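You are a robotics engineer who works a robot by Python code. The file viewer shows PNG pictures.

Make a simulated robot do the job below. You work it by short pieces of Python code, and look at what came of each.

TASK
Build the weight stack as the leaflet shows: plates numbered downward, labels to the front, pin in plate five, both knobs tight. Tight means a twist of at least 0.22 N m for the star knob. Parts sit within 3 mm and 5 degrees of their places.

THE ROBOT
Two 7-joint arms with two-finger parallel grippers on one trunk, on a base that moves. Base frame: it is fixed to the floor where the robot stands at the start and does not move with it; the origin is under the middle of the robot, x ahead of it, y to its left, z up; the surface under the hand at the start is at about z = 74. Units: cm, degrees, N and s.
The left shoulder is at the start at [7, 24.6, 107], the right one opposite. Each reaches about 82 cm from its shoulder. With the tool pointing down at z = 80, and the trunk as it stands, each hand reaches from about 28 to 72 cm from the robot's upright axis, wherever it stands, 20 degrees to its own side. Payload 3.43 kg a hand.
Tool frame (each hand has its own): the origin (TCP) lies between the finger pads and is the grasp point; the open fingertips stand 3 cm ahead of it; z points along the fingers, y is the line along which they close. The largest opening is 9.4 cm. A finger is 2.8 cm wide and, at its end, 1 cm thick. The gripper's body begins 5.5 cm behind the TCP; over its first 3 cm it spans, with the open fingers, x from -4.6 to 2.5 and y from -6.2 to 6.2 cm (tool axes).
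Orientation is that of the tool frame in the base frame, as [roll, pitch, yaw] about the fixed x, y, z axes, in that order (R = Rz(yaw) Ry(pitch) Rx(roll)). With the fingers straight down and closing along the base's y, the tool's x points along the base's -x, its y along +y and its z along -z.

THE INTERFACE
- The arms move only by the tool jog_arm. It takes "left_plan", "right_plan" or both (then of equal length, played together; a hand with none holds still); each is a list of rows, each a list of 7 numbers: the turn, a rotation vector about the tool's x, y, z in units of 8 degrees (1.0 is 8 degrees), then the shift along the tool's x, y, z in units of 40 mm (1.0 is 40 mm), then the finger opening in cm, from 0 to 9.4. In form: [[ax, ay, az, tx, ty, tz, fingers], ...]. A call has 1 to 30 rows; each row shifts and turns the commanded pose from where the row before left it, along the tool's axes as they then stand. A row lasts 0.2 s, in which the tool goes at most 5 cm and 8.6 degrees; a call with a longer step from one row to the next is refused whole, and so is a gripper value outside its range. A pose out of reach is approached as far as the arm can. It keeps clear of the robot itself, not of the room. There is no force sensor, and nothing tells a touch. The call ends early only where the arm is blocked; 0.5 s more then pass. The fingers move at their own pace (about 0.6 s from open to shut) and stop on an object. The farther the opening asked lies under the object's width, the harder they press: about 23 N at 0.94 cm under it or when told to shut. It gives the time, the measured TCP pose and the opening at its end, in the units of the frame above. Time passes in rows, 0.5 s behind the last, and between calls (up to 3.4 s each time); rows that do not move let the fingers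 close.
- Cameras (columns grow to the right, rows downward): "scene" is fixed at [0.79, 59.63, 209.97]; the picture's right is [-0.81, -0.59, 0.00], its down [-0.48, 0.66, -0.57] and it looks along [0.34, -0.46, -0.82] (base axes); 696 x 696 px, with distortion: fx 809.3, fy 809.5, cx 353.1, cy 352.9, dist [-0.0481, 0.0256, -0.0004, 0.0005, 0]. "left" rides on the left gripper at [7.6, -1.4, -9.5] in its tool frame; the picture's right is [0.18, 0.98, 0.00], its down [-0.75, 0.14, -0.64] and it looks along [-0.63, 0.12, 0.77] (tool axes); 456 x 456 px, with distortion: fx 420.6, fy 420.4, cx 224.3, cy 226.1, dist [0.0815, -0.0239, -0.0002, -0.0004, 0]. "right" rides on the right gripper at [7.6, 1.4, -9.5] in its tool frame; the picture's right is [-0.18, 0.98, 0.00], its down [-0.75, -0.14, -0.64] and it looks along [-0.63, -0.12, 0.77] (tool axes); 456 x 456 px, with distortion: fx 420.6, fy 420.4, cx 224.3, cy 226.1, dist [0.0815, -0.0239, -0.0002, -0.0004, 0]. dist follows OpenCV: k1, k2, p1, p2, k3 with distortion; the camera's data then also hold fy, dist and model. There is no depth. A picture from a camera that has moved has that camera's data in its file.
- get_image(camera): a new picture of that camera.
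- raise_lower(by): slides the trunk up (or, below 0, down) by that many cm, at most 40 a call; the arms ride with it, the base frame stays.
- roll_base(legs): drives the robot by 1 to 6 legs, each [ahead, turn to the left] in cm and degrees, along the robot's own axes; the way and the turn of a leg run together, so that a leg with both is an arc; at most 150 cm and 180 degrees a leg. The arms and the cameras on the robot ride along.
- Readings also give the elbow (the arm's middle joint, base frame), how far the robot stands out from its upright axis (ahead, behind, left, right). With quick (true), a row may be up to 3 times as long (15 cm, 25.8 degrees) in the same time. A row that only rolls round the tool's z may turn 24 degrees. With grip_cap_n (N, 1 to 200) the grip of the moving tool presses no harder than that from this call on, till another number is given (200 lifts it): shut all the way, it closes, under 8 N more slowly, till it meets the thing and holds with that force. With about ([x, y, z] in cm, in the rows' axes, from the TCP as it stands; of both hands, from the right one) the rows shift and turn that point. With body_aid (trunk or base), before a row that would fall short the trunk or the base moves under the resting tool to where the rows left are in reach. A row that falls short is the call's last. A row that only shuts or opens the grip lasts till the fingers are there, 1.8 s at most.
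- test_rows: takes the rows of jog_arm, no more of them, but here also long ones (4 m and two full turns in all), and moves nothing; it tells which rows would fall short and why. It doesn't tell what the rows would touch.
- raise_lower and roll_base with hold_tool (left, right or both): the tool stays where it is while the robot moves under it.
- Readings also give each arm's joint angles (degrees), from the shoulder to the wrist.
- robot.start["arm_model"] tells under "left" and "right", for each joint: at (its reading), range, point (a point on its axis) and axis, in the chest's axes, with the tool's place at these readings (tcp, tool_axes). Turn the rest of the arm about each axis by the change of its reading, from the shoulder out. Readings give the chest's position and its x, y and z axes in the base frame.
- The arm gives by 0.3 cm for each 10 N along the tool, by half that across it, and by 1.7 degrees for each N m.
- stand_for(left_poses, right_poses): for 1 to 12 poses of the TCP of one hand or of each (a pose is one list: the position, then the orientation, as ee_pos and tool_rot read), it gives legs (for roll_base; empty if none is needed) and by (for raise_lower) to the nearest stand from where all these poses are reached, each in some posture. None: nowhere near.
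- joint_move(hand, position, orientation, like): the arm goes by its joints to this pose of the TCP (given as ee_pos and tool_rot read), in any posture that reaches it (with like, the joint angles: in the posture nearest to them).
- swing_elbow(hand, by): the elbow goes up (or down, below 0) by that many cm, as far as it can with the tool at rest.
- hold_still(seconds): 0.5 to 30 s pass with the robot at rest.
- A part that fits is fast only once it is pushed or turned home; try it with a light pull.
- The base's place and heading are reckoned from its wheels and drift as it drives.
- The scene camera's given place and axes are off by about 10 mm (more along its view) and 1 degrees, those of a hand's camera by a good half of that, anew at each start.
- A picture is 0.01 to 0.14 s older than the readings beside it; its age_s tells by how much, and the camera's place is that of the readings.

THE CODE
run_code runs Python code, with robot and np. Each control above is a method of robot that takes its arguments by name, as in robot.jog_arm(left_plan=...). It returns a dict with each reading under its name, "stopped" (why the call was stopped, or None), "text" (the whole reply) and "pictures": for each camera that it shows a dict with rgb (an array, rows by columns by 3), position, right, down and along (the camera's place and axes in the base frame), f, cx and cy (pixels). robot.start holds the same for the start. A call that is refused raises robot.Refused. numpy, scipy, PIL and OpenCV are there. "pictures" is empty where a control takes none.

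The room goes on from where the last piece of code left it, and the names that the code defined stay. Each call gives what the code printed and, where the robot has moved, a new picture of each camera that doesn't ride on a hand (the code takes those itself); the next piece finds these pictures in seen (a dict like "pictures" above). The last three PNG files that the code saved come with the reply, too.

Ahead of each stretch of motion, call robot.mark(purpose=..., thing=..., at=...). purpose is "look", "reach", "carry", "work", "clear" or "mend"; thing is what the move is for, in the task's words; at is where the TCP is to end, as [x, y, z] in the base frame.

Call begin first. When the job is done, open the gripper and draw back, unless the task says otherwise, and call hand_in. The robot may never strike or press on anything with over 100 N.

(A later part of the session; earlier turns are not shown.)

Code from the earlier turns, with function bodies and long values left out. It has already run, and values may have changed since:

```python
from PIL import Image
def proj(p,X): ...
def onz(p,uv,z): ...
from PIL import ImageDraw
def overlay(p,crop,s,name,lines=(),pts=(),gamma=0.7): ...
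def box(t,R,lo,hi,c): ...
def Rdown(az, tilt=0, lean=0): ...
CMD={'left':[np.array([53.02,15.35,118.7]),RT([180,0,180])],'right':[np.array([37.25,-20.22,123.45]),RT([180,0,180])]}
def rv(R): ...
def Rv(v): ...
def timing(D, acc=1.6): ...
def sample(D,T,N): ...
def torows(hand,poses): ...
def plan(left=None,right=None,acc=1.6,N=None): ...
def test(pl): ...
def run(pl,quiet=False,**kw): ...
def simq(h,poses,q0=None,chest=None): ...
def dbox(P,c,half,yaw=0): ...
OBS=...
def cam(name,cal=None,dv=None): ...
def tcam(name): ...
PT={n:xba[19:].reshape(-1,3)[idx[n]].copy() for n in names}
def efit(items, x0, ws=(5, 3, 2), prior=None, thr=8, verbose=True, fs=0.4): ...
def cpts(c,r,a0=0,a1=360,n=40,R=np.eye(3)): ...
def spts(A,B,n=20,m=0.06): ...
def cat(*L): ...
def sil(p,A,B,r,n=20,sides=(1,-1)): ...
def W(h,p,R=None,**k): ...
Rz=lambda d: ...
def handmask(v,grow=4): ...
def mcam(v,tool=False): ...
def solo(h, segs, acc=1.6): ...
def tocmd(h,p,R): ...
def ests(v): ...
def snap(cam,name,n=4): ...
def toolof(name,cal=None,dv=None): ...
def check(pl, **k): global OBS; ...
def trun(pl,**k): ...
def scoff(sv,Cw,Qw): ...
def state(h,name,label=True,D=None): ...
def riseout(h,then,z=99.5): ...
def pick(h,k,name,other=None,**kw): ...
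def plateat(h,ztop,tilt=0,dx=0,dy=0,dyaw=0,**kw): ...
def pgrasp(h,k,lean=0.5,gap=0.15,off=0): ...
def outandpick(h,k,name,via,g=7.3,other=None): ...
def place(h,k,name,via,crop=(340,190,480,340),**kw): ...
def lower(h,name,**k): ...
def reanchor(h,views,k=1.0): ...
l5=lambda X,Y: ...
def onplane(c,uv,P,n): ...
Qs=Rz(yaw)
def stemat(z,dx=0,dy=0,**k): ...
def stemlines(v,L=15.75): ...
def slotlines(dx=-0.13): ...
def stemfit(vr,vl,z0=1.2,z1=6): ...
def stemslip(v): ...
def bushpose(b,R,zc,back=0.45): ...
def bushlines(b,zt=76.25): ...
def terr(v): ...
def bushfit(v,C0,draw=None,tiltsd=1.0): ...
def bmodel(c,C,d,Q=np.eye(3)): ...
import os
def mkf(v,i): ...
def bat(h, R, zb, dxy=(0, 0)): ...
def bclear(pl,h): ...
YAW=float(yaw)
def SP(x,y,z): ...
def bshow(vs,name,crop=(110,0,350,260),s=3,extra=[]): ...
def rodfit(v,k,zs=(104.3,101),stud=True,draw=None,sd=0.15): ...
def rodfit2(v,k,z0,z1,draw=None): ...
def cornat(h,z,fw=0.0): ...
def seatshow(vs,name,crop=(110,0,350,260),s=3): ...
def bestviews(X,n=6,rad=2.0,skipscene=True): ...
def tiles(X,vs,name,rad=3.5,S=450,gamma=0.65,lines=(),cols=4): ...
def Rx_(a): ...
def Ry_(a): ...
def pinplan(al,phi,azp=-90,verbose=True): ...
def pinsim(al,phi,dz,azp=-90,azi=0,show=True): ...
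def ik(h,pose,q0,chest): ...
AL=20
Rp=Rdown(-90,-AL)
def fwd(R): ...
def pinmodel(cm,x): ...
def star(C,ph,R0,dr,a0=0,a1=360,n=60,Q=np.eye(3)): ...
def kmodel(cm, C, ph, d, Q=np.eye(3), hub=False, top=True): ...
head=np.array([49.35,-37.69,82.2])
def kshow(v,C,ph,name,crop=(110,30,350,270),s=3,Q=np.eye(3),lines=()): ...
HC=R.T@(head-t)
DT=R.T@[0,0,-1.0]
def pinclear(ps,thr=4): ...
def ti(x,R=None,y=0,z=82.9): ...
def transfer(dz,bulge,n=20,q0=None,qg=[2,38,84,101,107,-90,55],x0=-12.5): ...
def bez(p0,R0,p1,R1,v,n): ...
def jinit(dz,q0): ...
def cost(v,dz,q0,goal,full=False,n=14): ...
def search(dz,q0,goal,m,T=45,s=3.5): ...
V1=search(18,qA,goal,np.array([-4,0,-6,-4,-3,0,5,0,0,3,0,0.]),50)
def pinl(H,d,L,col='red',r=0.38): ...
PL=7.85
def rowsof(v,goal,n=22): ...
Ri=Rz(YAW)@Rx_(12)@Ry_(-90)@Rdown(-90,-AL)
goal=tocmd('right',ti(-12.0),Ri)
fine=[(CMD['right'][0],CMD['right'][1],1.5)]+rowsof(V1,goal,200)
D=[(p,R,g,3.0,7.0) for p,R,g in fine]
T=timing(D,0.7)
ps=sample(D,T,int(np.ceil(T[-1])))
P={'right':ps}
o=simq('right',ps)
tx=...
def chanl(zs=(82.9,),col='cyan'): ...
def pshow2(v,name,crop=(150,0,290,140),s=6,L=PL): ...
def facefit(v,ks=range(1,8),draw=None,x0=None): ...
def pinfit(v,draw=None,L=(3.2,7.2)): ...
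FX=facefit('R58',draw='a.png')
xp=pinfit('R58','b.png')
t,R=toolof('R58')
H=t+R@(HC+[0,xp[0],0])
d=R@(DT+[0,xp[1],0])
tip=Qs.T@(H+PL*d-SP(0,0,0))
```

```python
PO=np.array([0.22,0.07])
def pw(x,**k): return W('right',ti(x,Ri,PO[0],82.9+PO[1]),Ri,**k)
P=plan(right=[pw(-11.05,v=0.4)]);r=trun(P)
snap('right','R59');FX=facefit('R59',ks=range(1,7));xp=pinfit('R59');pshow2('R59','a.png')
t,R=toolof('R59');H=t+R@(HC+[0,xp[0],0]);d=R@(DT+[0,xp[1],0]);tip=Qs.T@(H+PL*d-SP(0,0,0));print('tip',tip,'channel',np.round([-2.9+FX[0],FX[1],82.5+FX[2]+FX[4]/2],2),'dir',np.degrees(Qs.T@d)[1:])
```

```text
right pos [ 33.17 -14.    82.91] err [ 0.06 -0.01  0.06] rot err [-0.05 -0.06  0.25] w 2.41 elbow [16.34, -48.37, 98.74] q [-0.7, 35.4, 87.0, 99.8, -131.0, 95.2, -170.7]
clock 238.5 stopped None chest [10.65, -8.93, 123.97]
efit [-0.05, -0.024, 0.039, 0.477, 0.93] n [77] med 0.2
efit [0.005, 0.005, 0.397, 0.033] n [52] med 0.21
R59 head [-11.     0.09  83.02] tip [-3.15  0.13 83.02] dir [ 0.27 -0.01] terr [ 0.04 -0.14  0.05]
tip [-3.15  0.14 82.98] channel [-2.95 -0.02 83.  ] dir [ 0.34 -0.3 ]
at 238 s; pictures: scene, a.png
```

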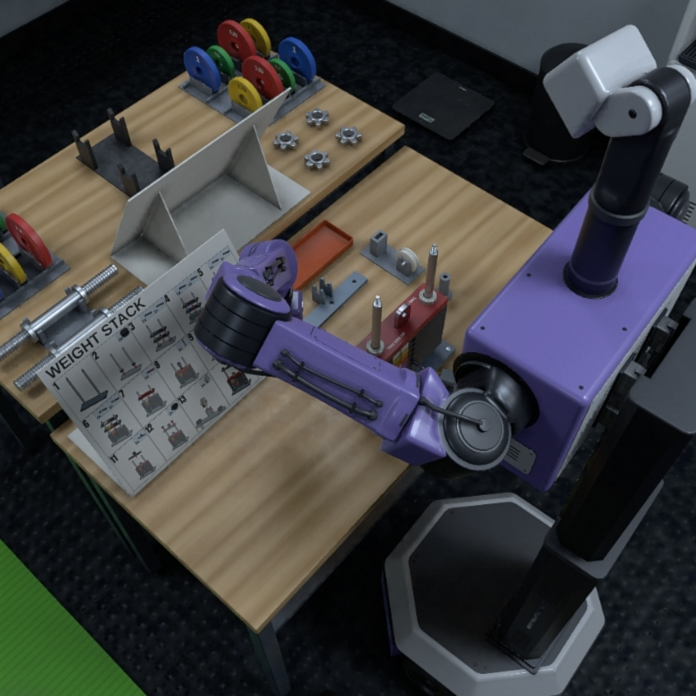

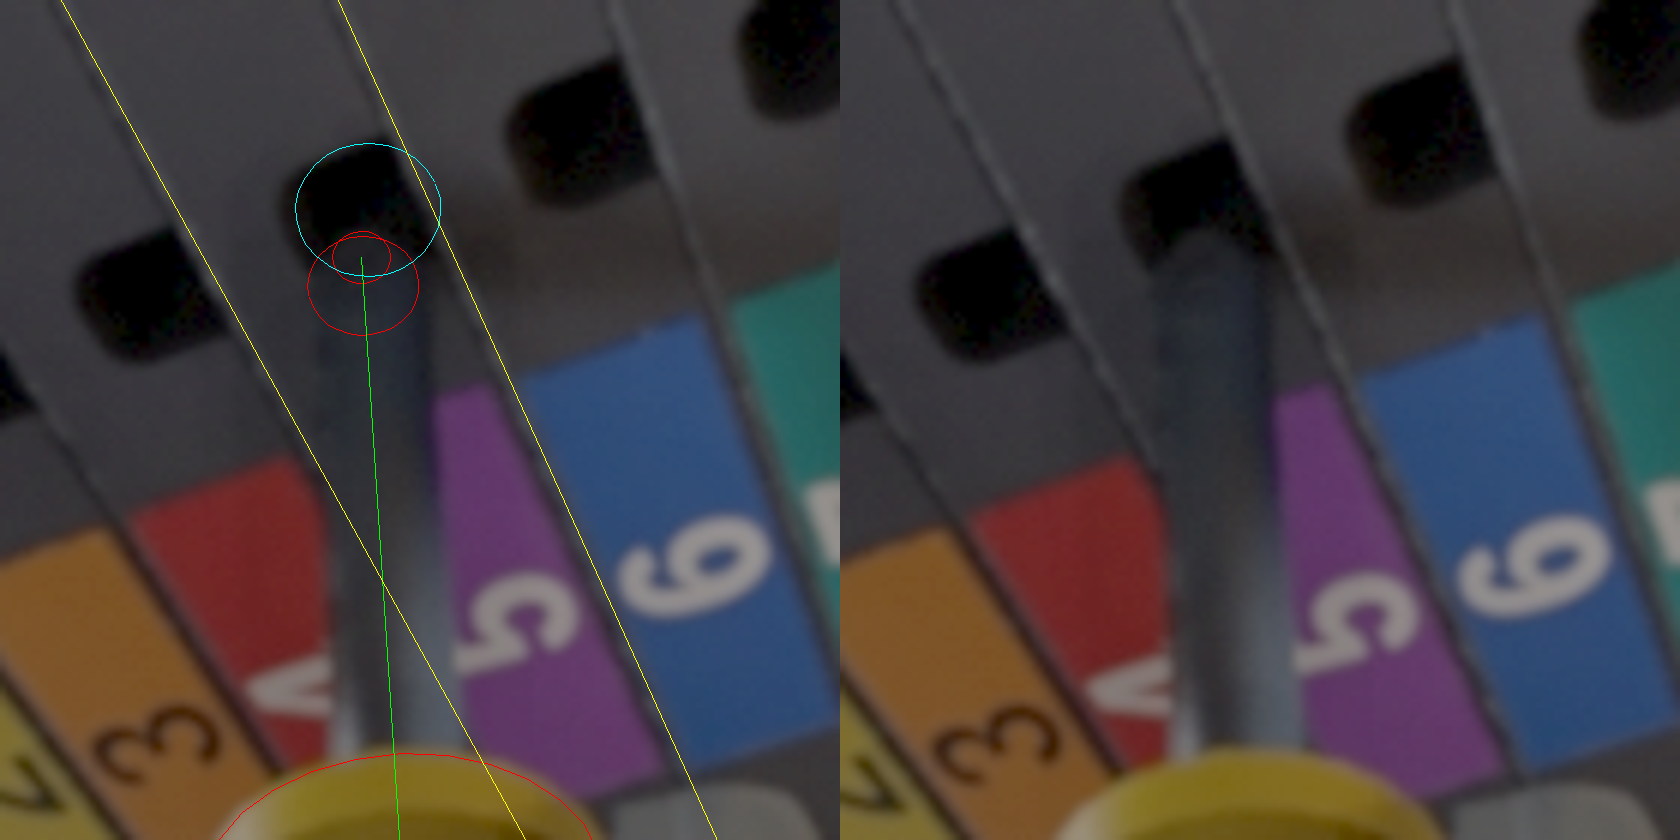

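```python
robot.mark(purpose='work',thing='pin',at=[round(float(v),1) for v in tocmd('right',ti(-5.1),Ri)[0]])
PO=np.array([0.09,0.09])
P=plan(right=[pw(-10.9,v=0.15,b=0.03),pw(-9.6,v=0.35)]);r=trun(P)
def pstate(v,name='a.png',L=(3.2,6.2),ks=range(1,8),crop=(150,0,290,140),s=6):
    snap('right',v);FX=facefit(v,ks=ks);xp=pinfit(v,L=L);pshow2(v,name,crop,s)
    t,R=toolof(v);H=t+R@(HC+[0,xp[0],0]+xp[3]*DT);d=R@(DT+[0,xp[1],0]);print('collar',Qs.T@(H+2.15*d-SP(0,0,0)),'tip',Qs.T@(H+PL*d-SP(0,0,0)),'channel',np.round([-2.9+FX[0],FX[1],82.5+FX[2]+FX[4]/2],2),'dir',np.degrees(Qs.T@d)[1:])
pstate('R60')
```

```text
right pos [ 34.51 -14.55  82.88] err [-0.03 -0.32  0.01] rot err [-0.2   0.1   0.29] w 2.41 elbow [16.62, -48.5, 98.87] q [1.0, 36.1, 87.1, 100.3, -129.1, 94.0, -169.7]
clock 240.2 stopped None chest [10.65, -8.91, 123.96]
efit [-0.026, -0.022, 0.008, 0.512, 0.925] n [83] med 0.25
efit [-0.001, 0.006, 0.41, 0.023] n [55] med 0.35
R60 head [-9.66 -0.22 82.98] tip [-1.81 -0.17 82.97] dir [ 0.4 -0.1] terr [-0.08 -0.32 -0.01]
collar [-7.49 -0.2  82.96] tip [-1.79 -0.16 82.92] channel [-2.93 -0.02 82.97] dir [ 0.47 -0.44]
at 240 s; pictures: scene, a.png
```

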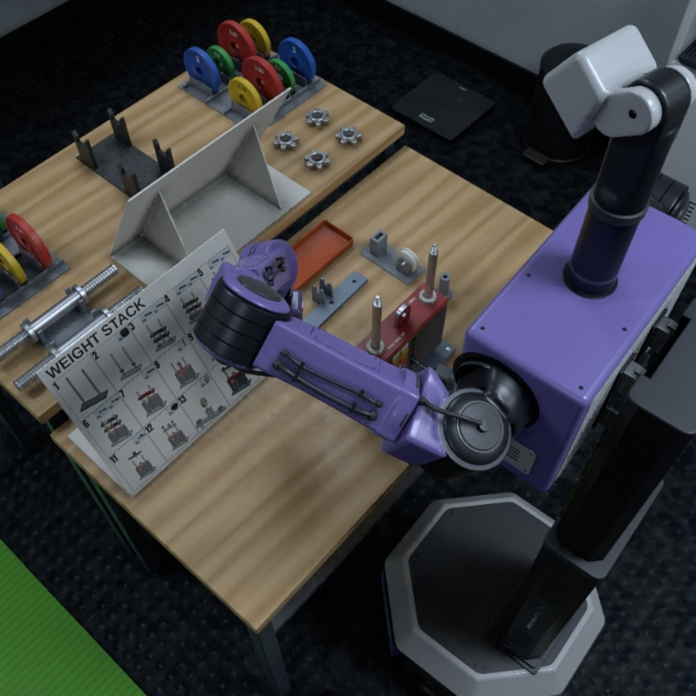

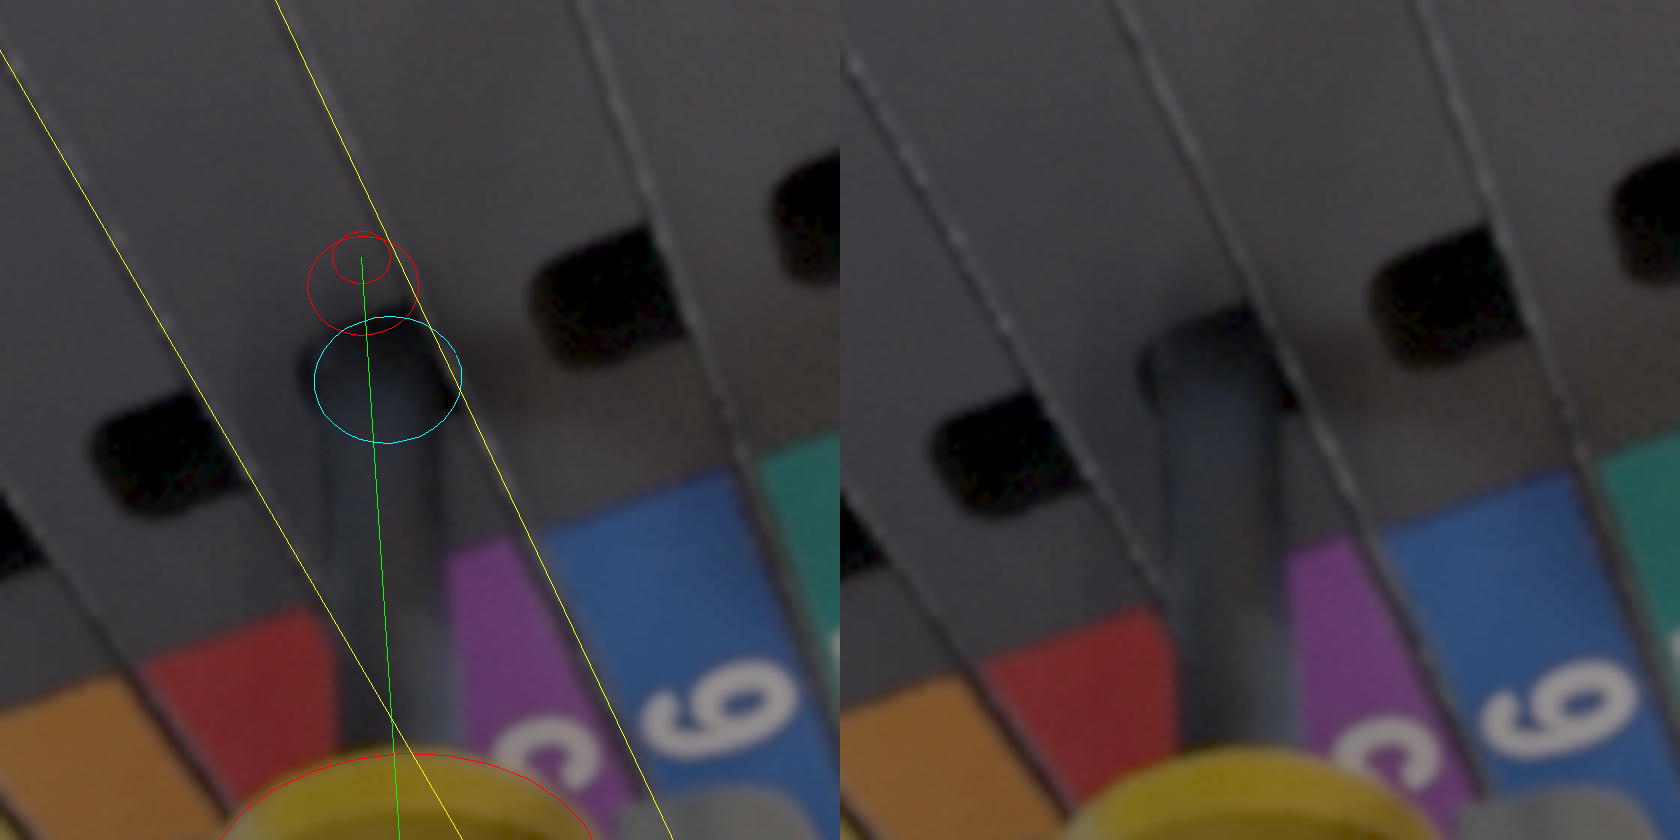

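```python
PO=np.array([0.2,0.1])
P=plan(right=[pw(-9.0,v=0.35,b=0.1),pw(-7.5,v=0.35)]);r=trun(P)
pstate('R61',L=(3.2,4.3),crop=(140,30,310,200),s=5)
```

```text
right pos [ 36.75 -14.48  82.9 ] err [ 0.1  -0.2   0.02] rot err [-0.15 -0.08  0.05] w 2.41 elbow [17.77, -48.48, 98.77] q [3.6, 35.9, 87.6, 100.1, -125.9, 92.1, -168.7]
clock 242.0 stopped None chest [10.67, -8.94, 123.97]
efit [-0.065, -0.062, -0.02, 0.473, 0.938] n [80] med 0.2
efit [0.033, -0.01, 0.381, 0.029] n [53] med 0.34
R61 head [-7.4  -0.05 83.01] tip [ 0.45 -0.02 83.01] dir [0.22 0.01] terr [ 0.09 -0.26  0.01]
collar [-5.22 -0.04 83.  ] tip [ 0.48 -0.03 83.05] channel [-2.96 -0.06 82.95] dir [0.11 0.55]
at 242 s; pictures: scene, a.png
```

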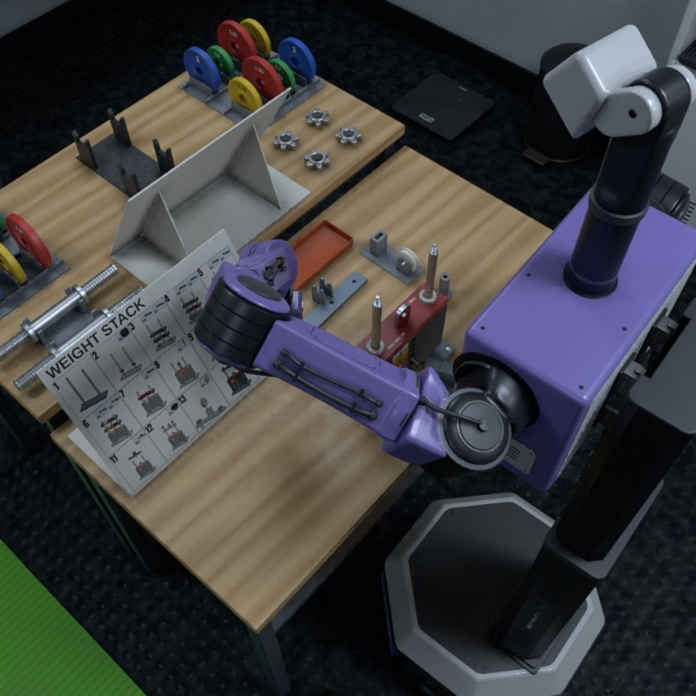

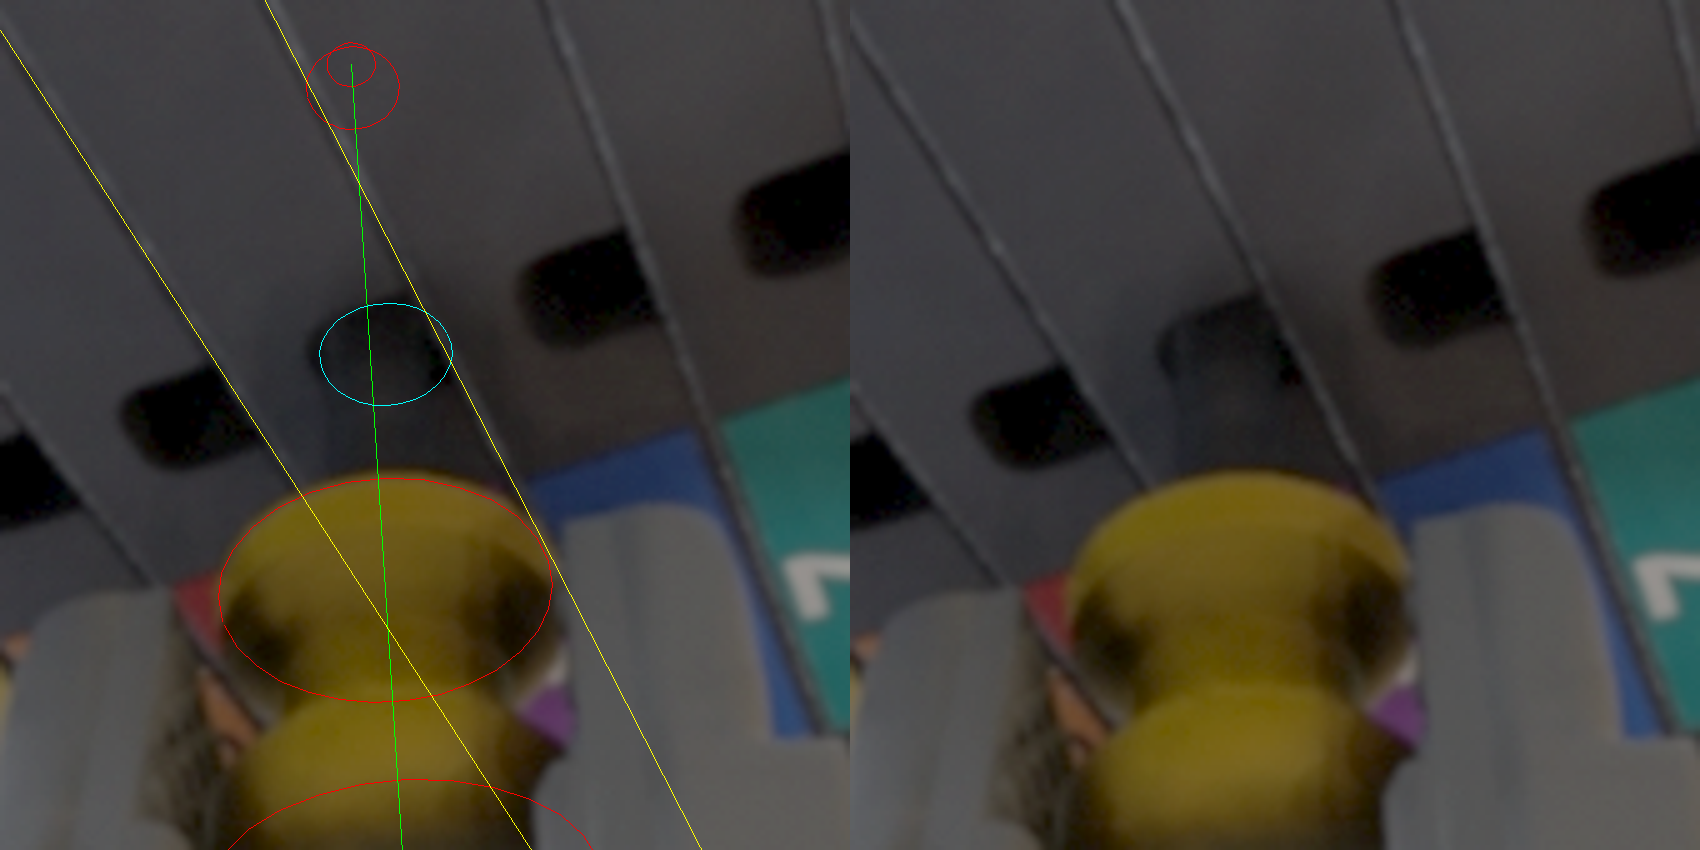

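```python
PO=np.array([0.19,0.06])
P=plan(right=[pw(-5.6,v=0.5,b=0.1),pw(-4.7,v=0.3)]);r=trun(P)
pstate('R62',L=(2.3,2.4),ks=(1,2,3,7),crop=(120,70,330,240),s=4)
```

```text
right pos [ 38.92 -14.58  82.84] err [-0.52 -0.08 -0.  ] rot err [-0.15 -0.08  0.15] w 2.41 elbow [19.15, -48.37, 99.1] q [6.5, 35.8, 87.9, 99.7, -122.6, 90.0, -167.2]
clock 243.9 stopped None chest [10.52, -8.9, 123.92]
efit [-0.0, 0.028, -0.047, 0.526, 0.941] n [33] med 0.15
efit [0.043, -0.012, 0.363, 0.008] n [56] med 0.09
R62 head [-5.14  0.02 82.92] tip [ 2.71  0.06 82.93] dir [0.31 0.02] terr [-0.45 -0.15 -0.03]
collar [-2.98  0.03 82.91] tip [ 2.72  0.05 82.97] channel [-2.9   0.03 82.92] dir [0.17 0.68]
at 244 s; pictures: scene, a.png
```

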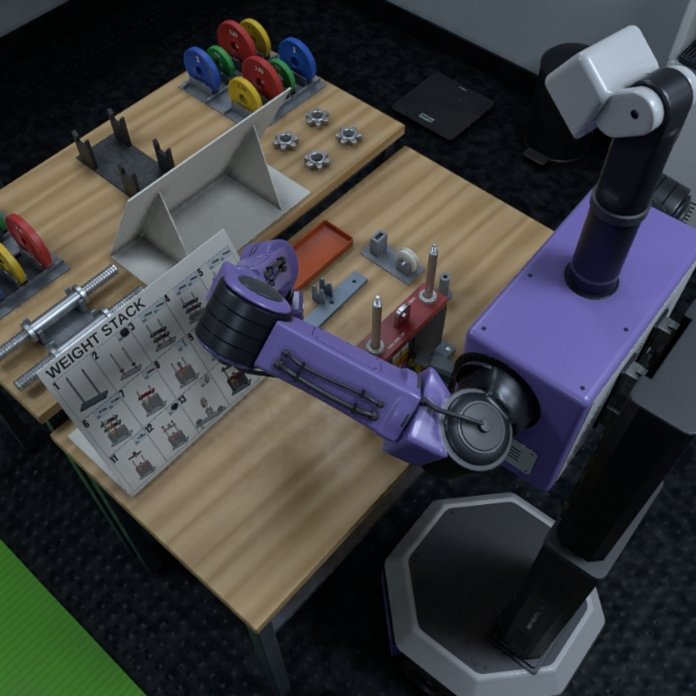

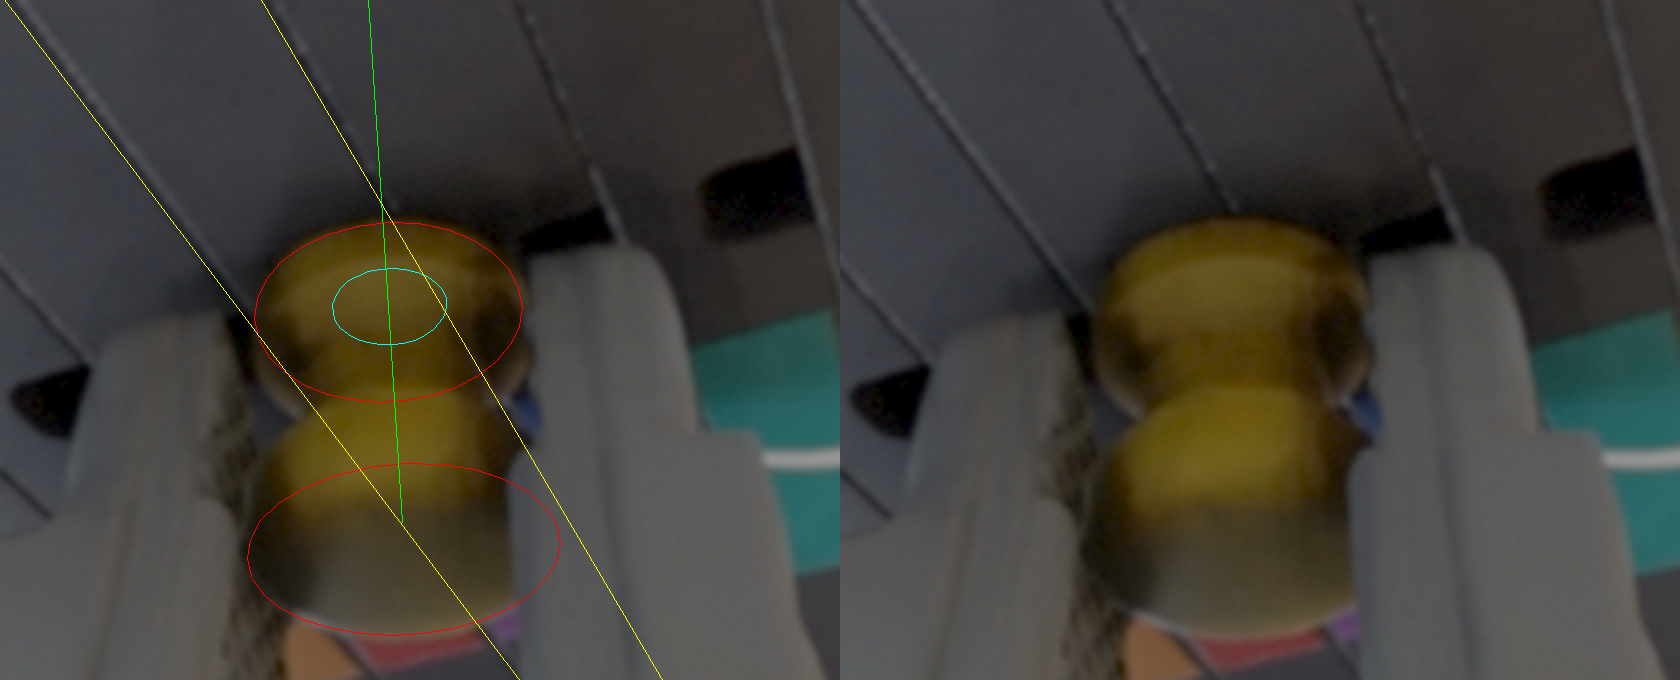

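```python
OBS['pinknob']=lambda P:dbox(P,SP(-4.25,0,82.95),np.array([1.35,1.25,1.25]),YAW)
OBS['pin']=lambda P:dbox(P,np.array([49.35,-37.69,77]),np.array([1.1,1.1,3.1]),0)
XC=(PT['xbarholeL']+PT['xbarholeR'])/2;dx=PT['xbarholeL']-PT['xbarholeR'];XY=float(np.degrees(np.arctan2(-dx[0],dx[1])));print(XC,XY,np.linalg.norm(dx))
RX=Rdown(-90+XY,0);hov=XC+Rz(XY)@[1.0,0,0];hov[2]=84.5
pS,RS=tocmd('right',head-Rp@HC+[0,0,17],Rp)
def backpath(x0,k1,via):
    g=tocmd('right',ti(x0,Ri,0.1,82.95),Ri);w=rv(g[1]@RS.T);wp=[]
    for k in np.linspace(1,k1,9):
        b1=3*k*(1-k)**2;b2=3*k*k*(1-k);v=V1
        wp.append(dict(p=pS+(g[0]-pS)*k+b1*v[0:3]+b2*v[3:6],R=Rv(np.radians(4*(b1*v[6:9]+b2*v[9:12])))@Rv(w*k)@RS,g=4.4,b=3,w=7.5))
    wp[0]['v']=2
    return solo('right',[[pw(-5.2,v=0.5)],(2.2,2.8,3.6,4.2),wp+[W('right',via,RX,g=7,b=6),W('right',hov,RX,g=7.8)]],acc=1.2)
ps=backpath(-10,0.3,[56,-30,91]);P={'right':ps};check(P,thr=3.0);o=simq('right',ps);print(np.array([x[0] for x in o[::3]]).round().astype(int),max(x[2] for x in o));print([np.round(p[0]).astype(int).tolist() for p in ps[::3]]);test(P)
```

```text
[ 66.56 -21.24  75.08] -2.800171708419775 15.053017862431796
right 37 rows; near: {('finger', 'stack'): (0.2, 0), ('finger', 'pinknob'): (-0.64, 1), ('finger', 'xbar'): (2.62, 36)}
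  q end [ 93.26   7.4   41.59  62.09 -43.26 -59.63 -31.26] elbow [ 45.73 -36.4  123.37] max ik err 0.02
[[   7   35   88  100 -122   90 -167]
 [   6   35   88  100 -123   90 -167]
 [   6   35   88  100 -124   91 -168]
 [   3   40   85  107 -120   89 -166]
 [  11   52   80  122  -97   74 -154]
 [  22   66   78  133  -73   49 -138]
 [  35   77   76  134  -45   13 -125]
 [  78   75   44  125  -22  -23 -111]
 [  95   71   40  113  -20  -60  -89]
 [ 110   61   35  115  -42  -53  -61]
 [ 117   37   31  110  -55  -47  -32]
 [ 103   15   38   80  -48  -54  -27]
 [  93    7   42   62  -43  -60  -31]] 0.019702703239961823
[[39, -14, 83], [39, -14, 83], [38, -14, 83], [34, -15, 83], [34, -17, 84], [34, -19, 84], [35, -21, 85], [36, -24, 86], [40, -31, 89], [47, -31, 90], [54, -30, 91], [64, -24, 87], [68, -21, 85]]
37 rows: every row is in reach
at 244 s; pictures: scene
```

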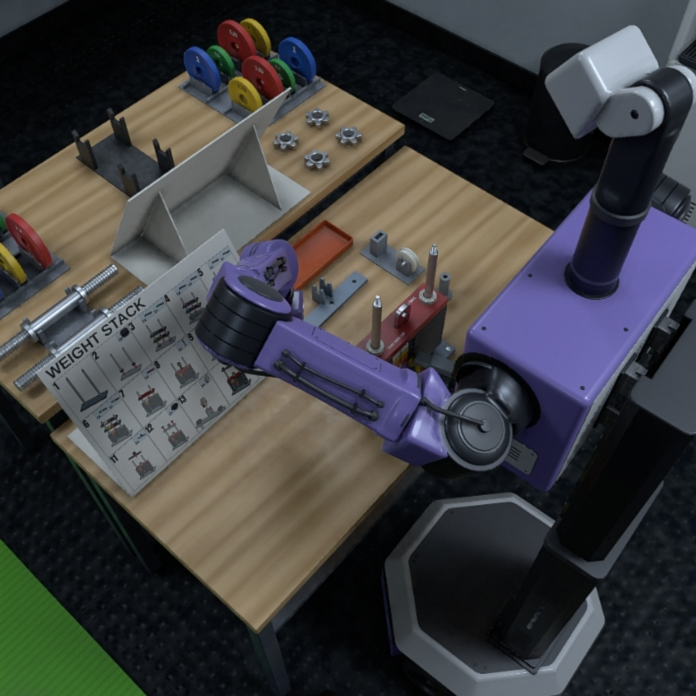

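```python
robot.mark(purpose='clear',thing='pin',at=[round(float(v),1) for v in tocmd('right',ti(-10),Ri)[0]])
PO=np.array([0.15,0.06])
P={'right':solo('right',[[pw(-5.2,v=0.5)],(2.2,2.9,3.8,4.2),[W('right',ti(-10,Ri,0.1,82.95),Ri,g=4.4,v=2)]],acc=1.2)}
r=trun(P);snap('right','R63')
FX=facefit('R63',ks=(1,2,3,7));cm=cam('R63');H=SP(-2.9+FX[0]-2.15,FX[1],82.5+FX[2]+0.4)
overlay(cm,(120,0,330,170),4,'t.png',lines=pinl(H,Qs[:,0],2.5)[:2],gamma=0.6);a=np.array(Image.open('t.png'));overlay(cm,(120,0,330,170),4,'t.png',gamma=0.6);Image.fromarray(np.hstack([a,np.array(Image.open('t.png'))])).save('a.png');os.remove('t.png')
```

```text
right pos [ 34.11 -14.37  82.68] err [-0.04 -0.18 -0.15] rot err [-0.24 -0.11  0.15] w 4.36 elbow [16.71, -47.85, 98.72] q [0.7, 35.7, 86.9, 99.5, -129.7, 94.6, -169.7]
clock 247.1 stopped None chest [10.7, -8.89, 124.02]
efit [-0.031, -0.023, -0.016, 0.476, 0.926] n [50] med 0.17
at 247 s; pictures: scene, a.png
```

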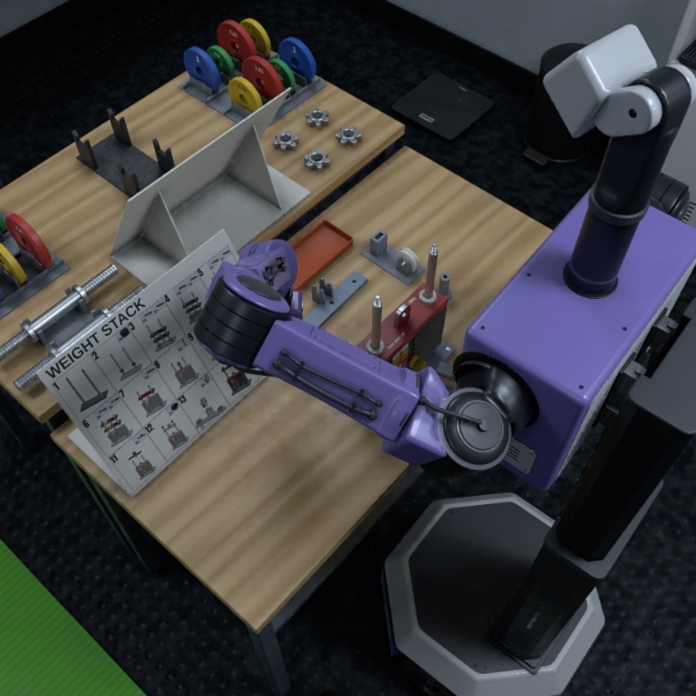

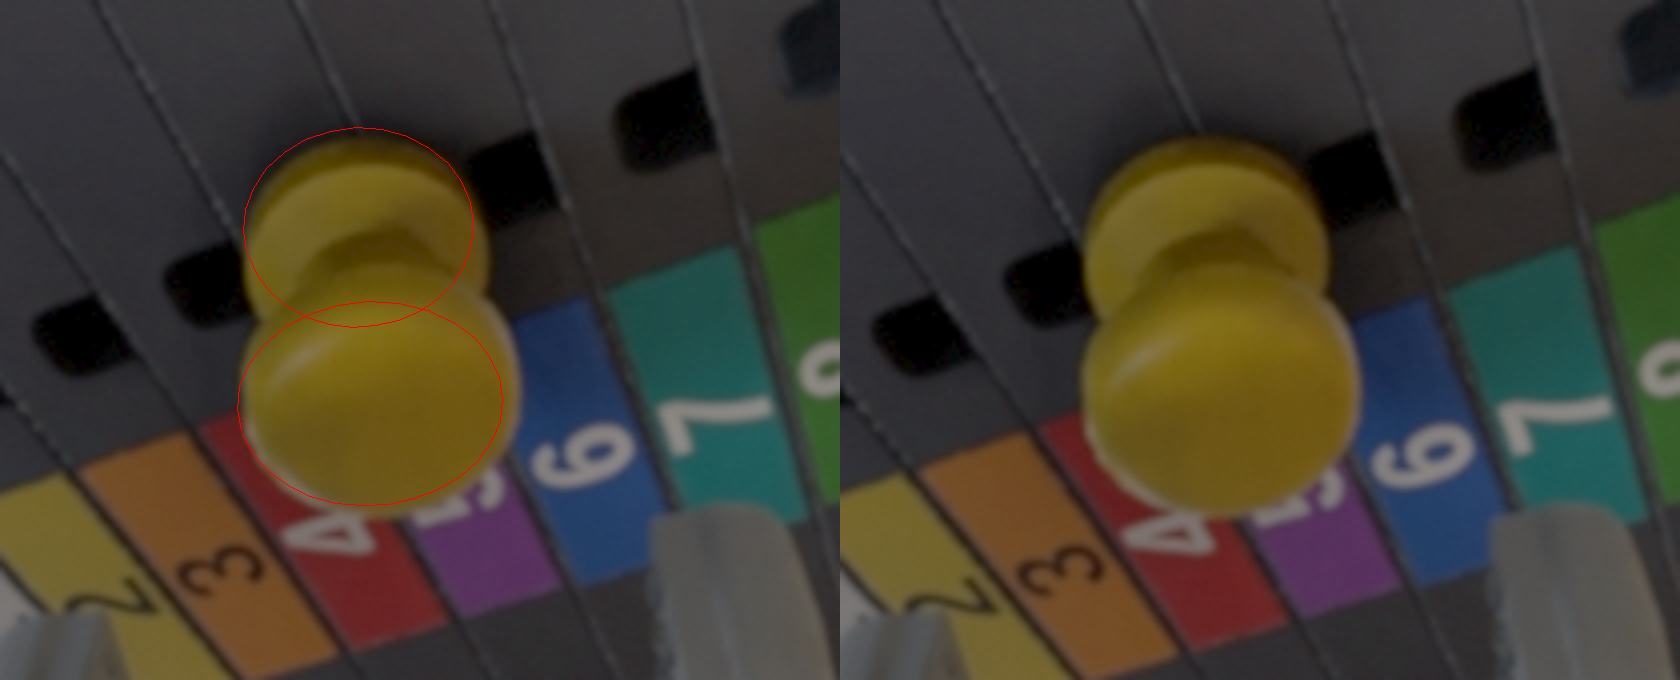

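```python
g=tocmd('right',ti(-10,Ri,0.1,82.95),Ri);w_=rv(g[1]@RS.T);wp=[]
for k in np.linspace(1,0.3,9)[1:]:
    b1=3*k*(1-k)**2;b2=3*k*k*(1-k);v=V1
    wp.append(dict(p=pS+(g[0]-pS)*k+b1*v[0:3]+b2*v[3:6],R=Rv(np.radians(4*(b1*v[6:9]+b2*v[9:12])))@Rv(w_*k)@RS,g=4.4,b=3,w=7.8))
P=plan(right=wp+[W('right',[56,-30.5,91],RX,g=7,b=6),W('right',hov,RX,g=7.8)],acc=1.3);check(P,thr=3.0)
print(len(P['right']));robot.mark(purpose='reach',thing='crossbar',at=[round(float(v),1) for v in tocmd('right',np.array([*hov[:2],77.2]),RX)[0]])
r=trun(P)
if r:
    snap('right','R64');snap('scene','S64');overlay(cam('R64'),(0,0,456,340),3,'a.png',gamma=0.7)
```

```text
right 29 rows; near: {('finger', 'pinknob'): (2.29, 4), ('finger', 'stack'): (1.88, 15), ('finger', 'xbar'): (2.62, 28)}
  q end [ 91.97   8.96  44.65  62.57 -46.78 -61.14 -29.41] elbow [ 45.82 -37.06 122.92] max ik err 0.01
29
right pos [ 67.95 -20.88  84.7 ] err [ 0.   -0.01  0.19] rot err [-0.01 -0.3   0.09] w 7.79 elbow [45.79, -36.71, 123.65] q [93.3, 7.9, 42.3, 62.8, -44.7, -59.7, -30.4]
clock 253.4 stopped None chest [10.7, -8.89, 123.98]
at 253 s; pictures: scene, a.png
```

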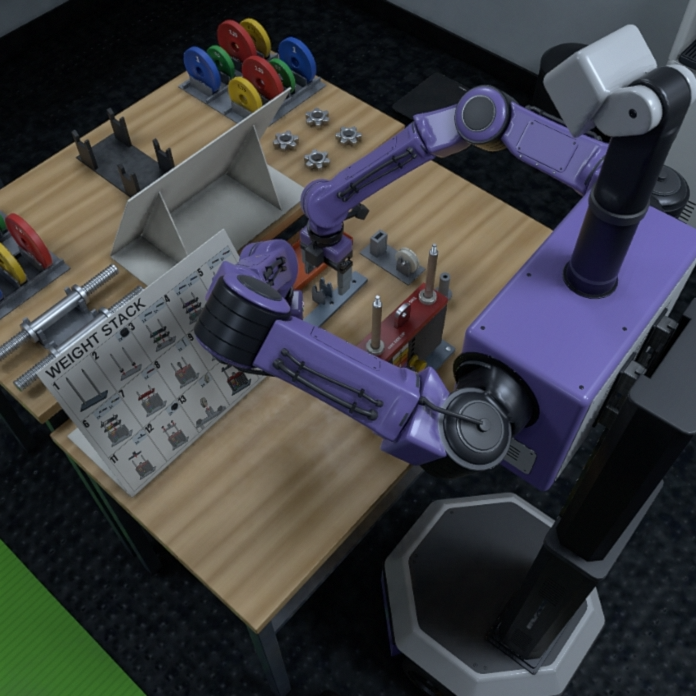

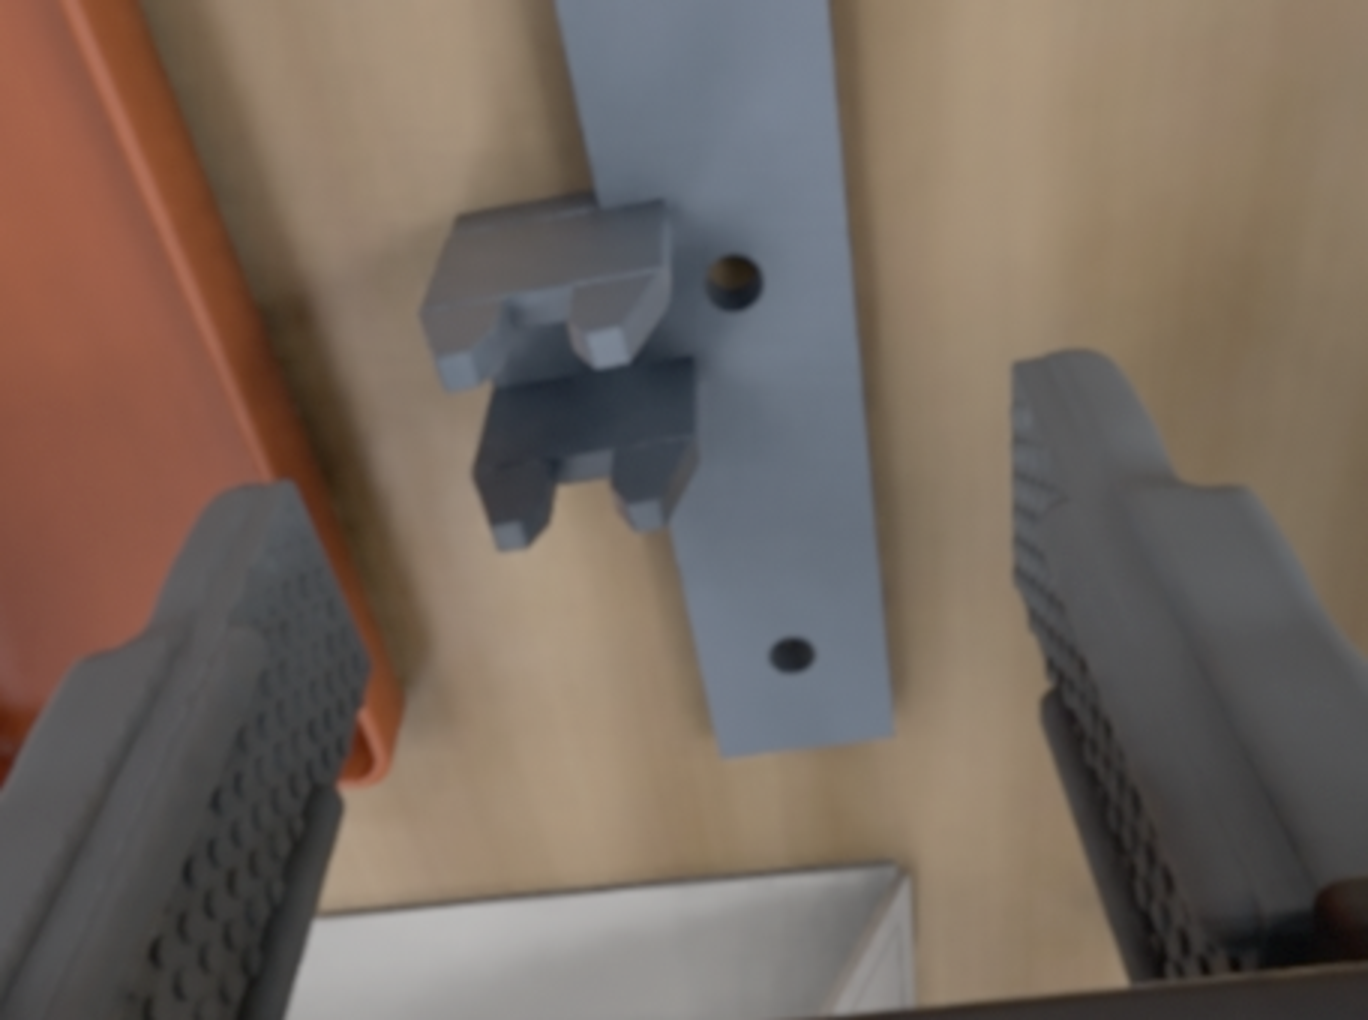

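```python
cm=mcam('R64');cm['mask']=handmask('R64',2)
def xb(x):
    Q=Rz(x[2]);C=np.array([x[0],x[1],x[3]]);S=lambda a,b,z=0:C+Q@[a,b,z];w,L,rh,rm=x[4:8]
    return cat(spts(S(-w,-4),S(-w,L-0.2),24),spts(S(w,-4),S(w,-1.8),8),spts(S(w,5),S(w,L-0.2),10),spts(S(-w,L),S(w,L),10),cpts(S(0,7.485),rh,n=16),cpts(S(0,0),rm,n=16))
XB=efit([(cm,xb)],[66.56,-21.24,-2.8,75.05,1.75,10,0.45,0.5],ws=(5,3,2),thr=3,prior=lambda x:[(x[3]-75.05)/0.02])
overlay(cm,(120,0,330,270),4,'a.png',pts=[(X,'red') for X in xb(XB)[0]])
XQ=Rz(XB[2]);XO=np.array([XB[0],XB[1],75.05]);loc=lambda P:np.round(XQ.T@(P-XO),2)
u=lambda X,Y:((X+0.5)/3-0.5,(Y+0.5)/3-0.5)
print('cheek feet',[loc(onz(cm,u(*p),75.05)) for p in((662,202),(457,217),(692,359),(494,387))])
print('tray',[loc(onz(cm,u(*p),z)) for p,z in(((145,0),74.1),((402,690),74.1),((100,0),76),((385,770),76))])
for v in('R44','L39','R43'):
    c2=cam(v);uv=proj(c2,XO+XQ@[2.2,0,2]);print(v,uv)
tiles(XO+XQ@[2.2,0,2],['R44','L39','R64','S64'],'b.png',4,S=450,lines=sum([box(XO,XQ,(0.8,s*1.0,0),(3.6,s*1.45,2.5),'red') for s in(1,-1)],[])+[([XO+XQ@[2.2,-1.5,z],XO+XQ@[2.2,1.5,z]],'lime') for z in(2.5,4.5)])
```

```text
efit [66.596, -21.208, -2.73, 75.055, 1.797, 9.993, 0.434, 0.448] n [84] med 0.08
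cheek feet [array([ 0.87, -1.41,  0.  ]), array([ 3.93, -1.72,  0.  ]), array([0.85, 1.11, 0.  ]), array([4.14, 1.03, 0.  ])]
tray [array([ 7.57, -5.  , -0.95]), array([ 8.13,  7.8 , -0.95]), array([ 7.35, -5.36,  0.95]), array([8.29, 8.25, 0.95])]
R44 [ 61.61 146.62]
L39 [355.14  43.81]
R43 [220.73 291.67]
at 253 s; pictures: a.png, b.png
```

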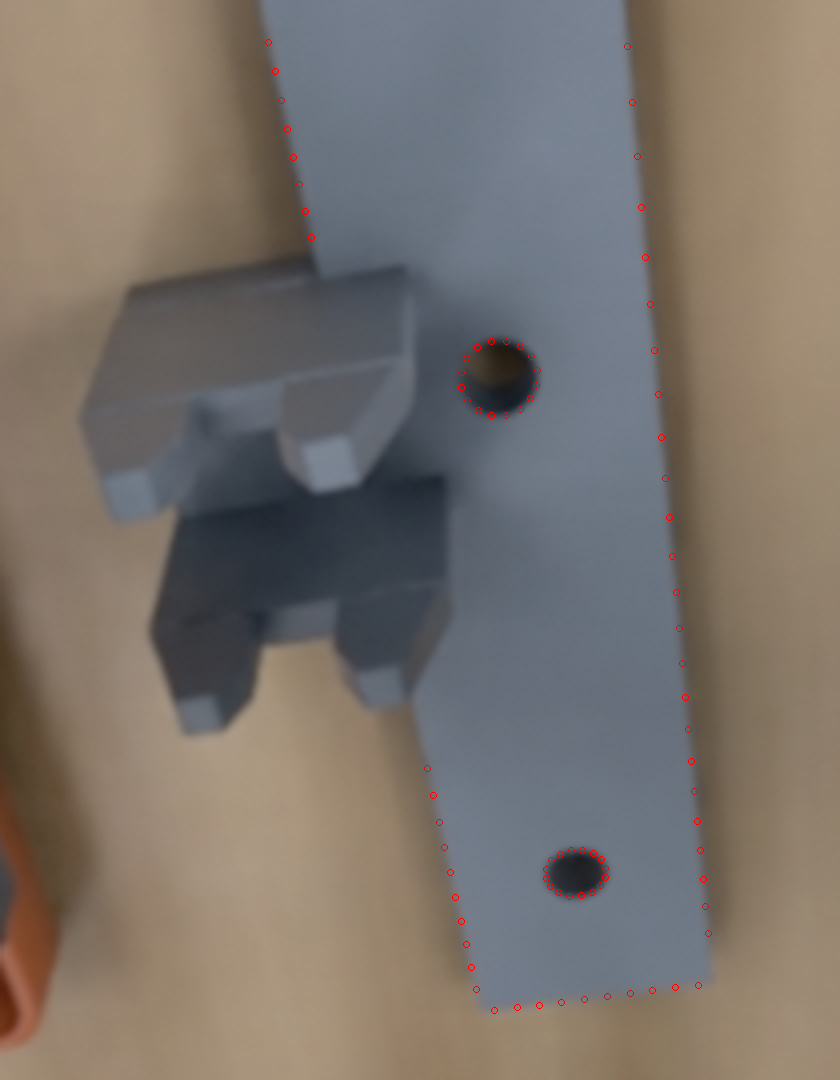

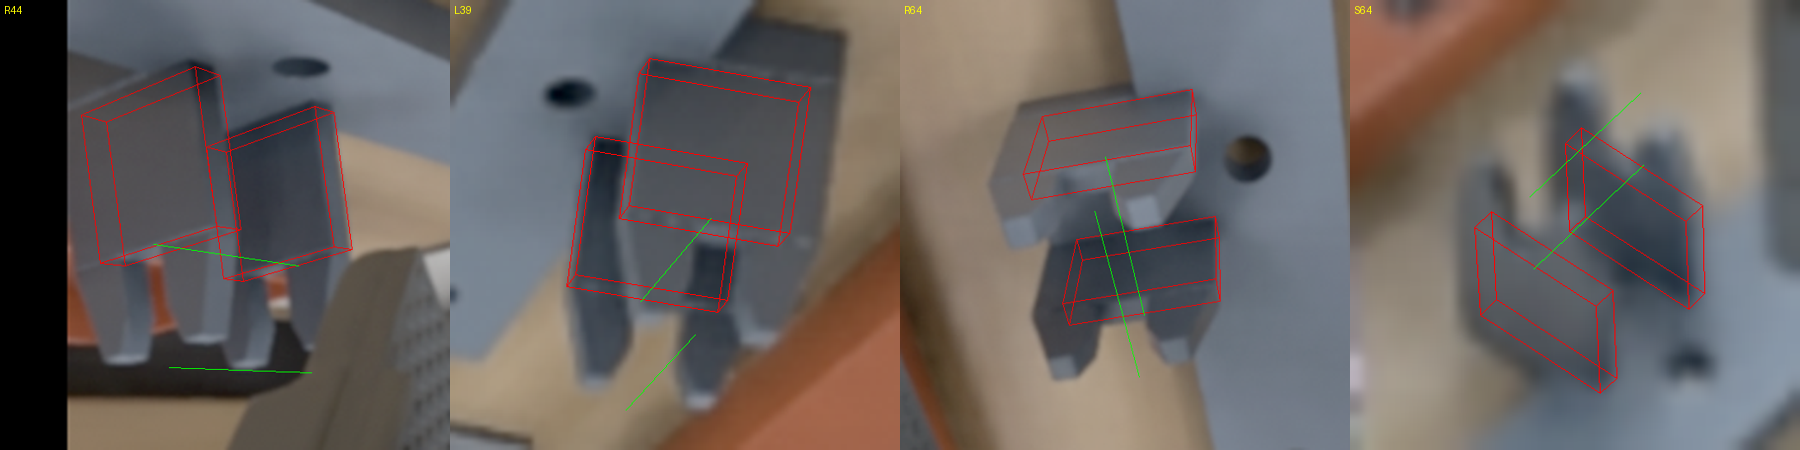

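```python
RX=Rdown(-90+XB[2],-8);lowc=np.array([1.4,0,3.0])
tx_=XO+XQ@[1.175,0.05,0]-RX@[0,0,3.0];tx_[2]=74.05+0.17-(RX@lowc)[2];print(tx_,terr('R64'))
P=plan(right=[W('right',tx_+[0,0,2.5],RX,g=7.3,v=2.5,b=1),W('right',tx_+[0,0,-0.05],RX,g=7.1,v=1.0)],acc=1.0);check(P,thr=2,skip=('xbar',));r=trun(P)
snap('right','R65');cm=mcam('R65');cm['mask']=handmask('R65',2)
def xb2(x):
    Q=Rz(x[2])@Rx_(x[4]);C=np.array([x[0],x[1],x[3]]);S=lambda a,b,z=0:C+Q@[a,b,z];w=1.797
    return cat(spts(S(-w,-3.8),S(-w,9),30),spts(S(w,-3.8),S(w,-1.8),8),cpts(S(0,7.485),0.434,n=16,R=Q),cpts(S(0,0),0.448,n=16,R=Q),spts(S(0.9,-1.42),S(1.7,-1.42),4))
x=efit([(cm,xb2)],[*XB[:4],0],ws=(5,3,2),thr=3,prior=lambda x:[(x[3]-75.05)/0.1,x[4]/0.2]);overlay(cm,(60,0,400,340),3,'a.png',pts=[(X,'red') for X in xb2(x)[0]])
t,R=toolof('R65');print('grip centre in tool',R.T@(np.array([x[0],x[1],x[3]])+Rz(x[2])@[1.175,0,0]-t),'yaw err',np.degrees(np.arctan2(R[1,0],R[0,0]))+90-x[2],'low corner',(t+R@lowc)[2]-(x[3]-1),terr('R65'))
```

```text
[ 67.75 -21.63  77.39] [ 0.04 -0.03  0.17]
right 7 rows; near: {('finger', 'table'): (0.07, 6)}
  q end [ 79.58   8.89  47.37  50.48 -44.12 -52.91 -44.31] elbow [ 44.95 -36.9  116.79] max ik err 0.02
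right pos [ 68.2  -21.24  77.44] err [ 0.06 -0.03  0.1 ] rot err [-0.  -0.1  0.1] w 7.14 elbow [44.86, -36.77, 116.91] q [79.9, 8.5, 46.6, 49.9, -42.7, -52.9, -45.2]
clock 255.3 stopped None chest [10.71, -8.88, 123.99]
efit [66.606, -21.156, -2.826, 75.007, 0.101] n [74] med 0.1
grip centre in tool [-0.12  0.16  2.46] yaw err 0.16718630118167344 low corner 0.25196686878312846 [ 0.16 -0.05  0.09]
at 255 s; pictures: scene, a.png
```

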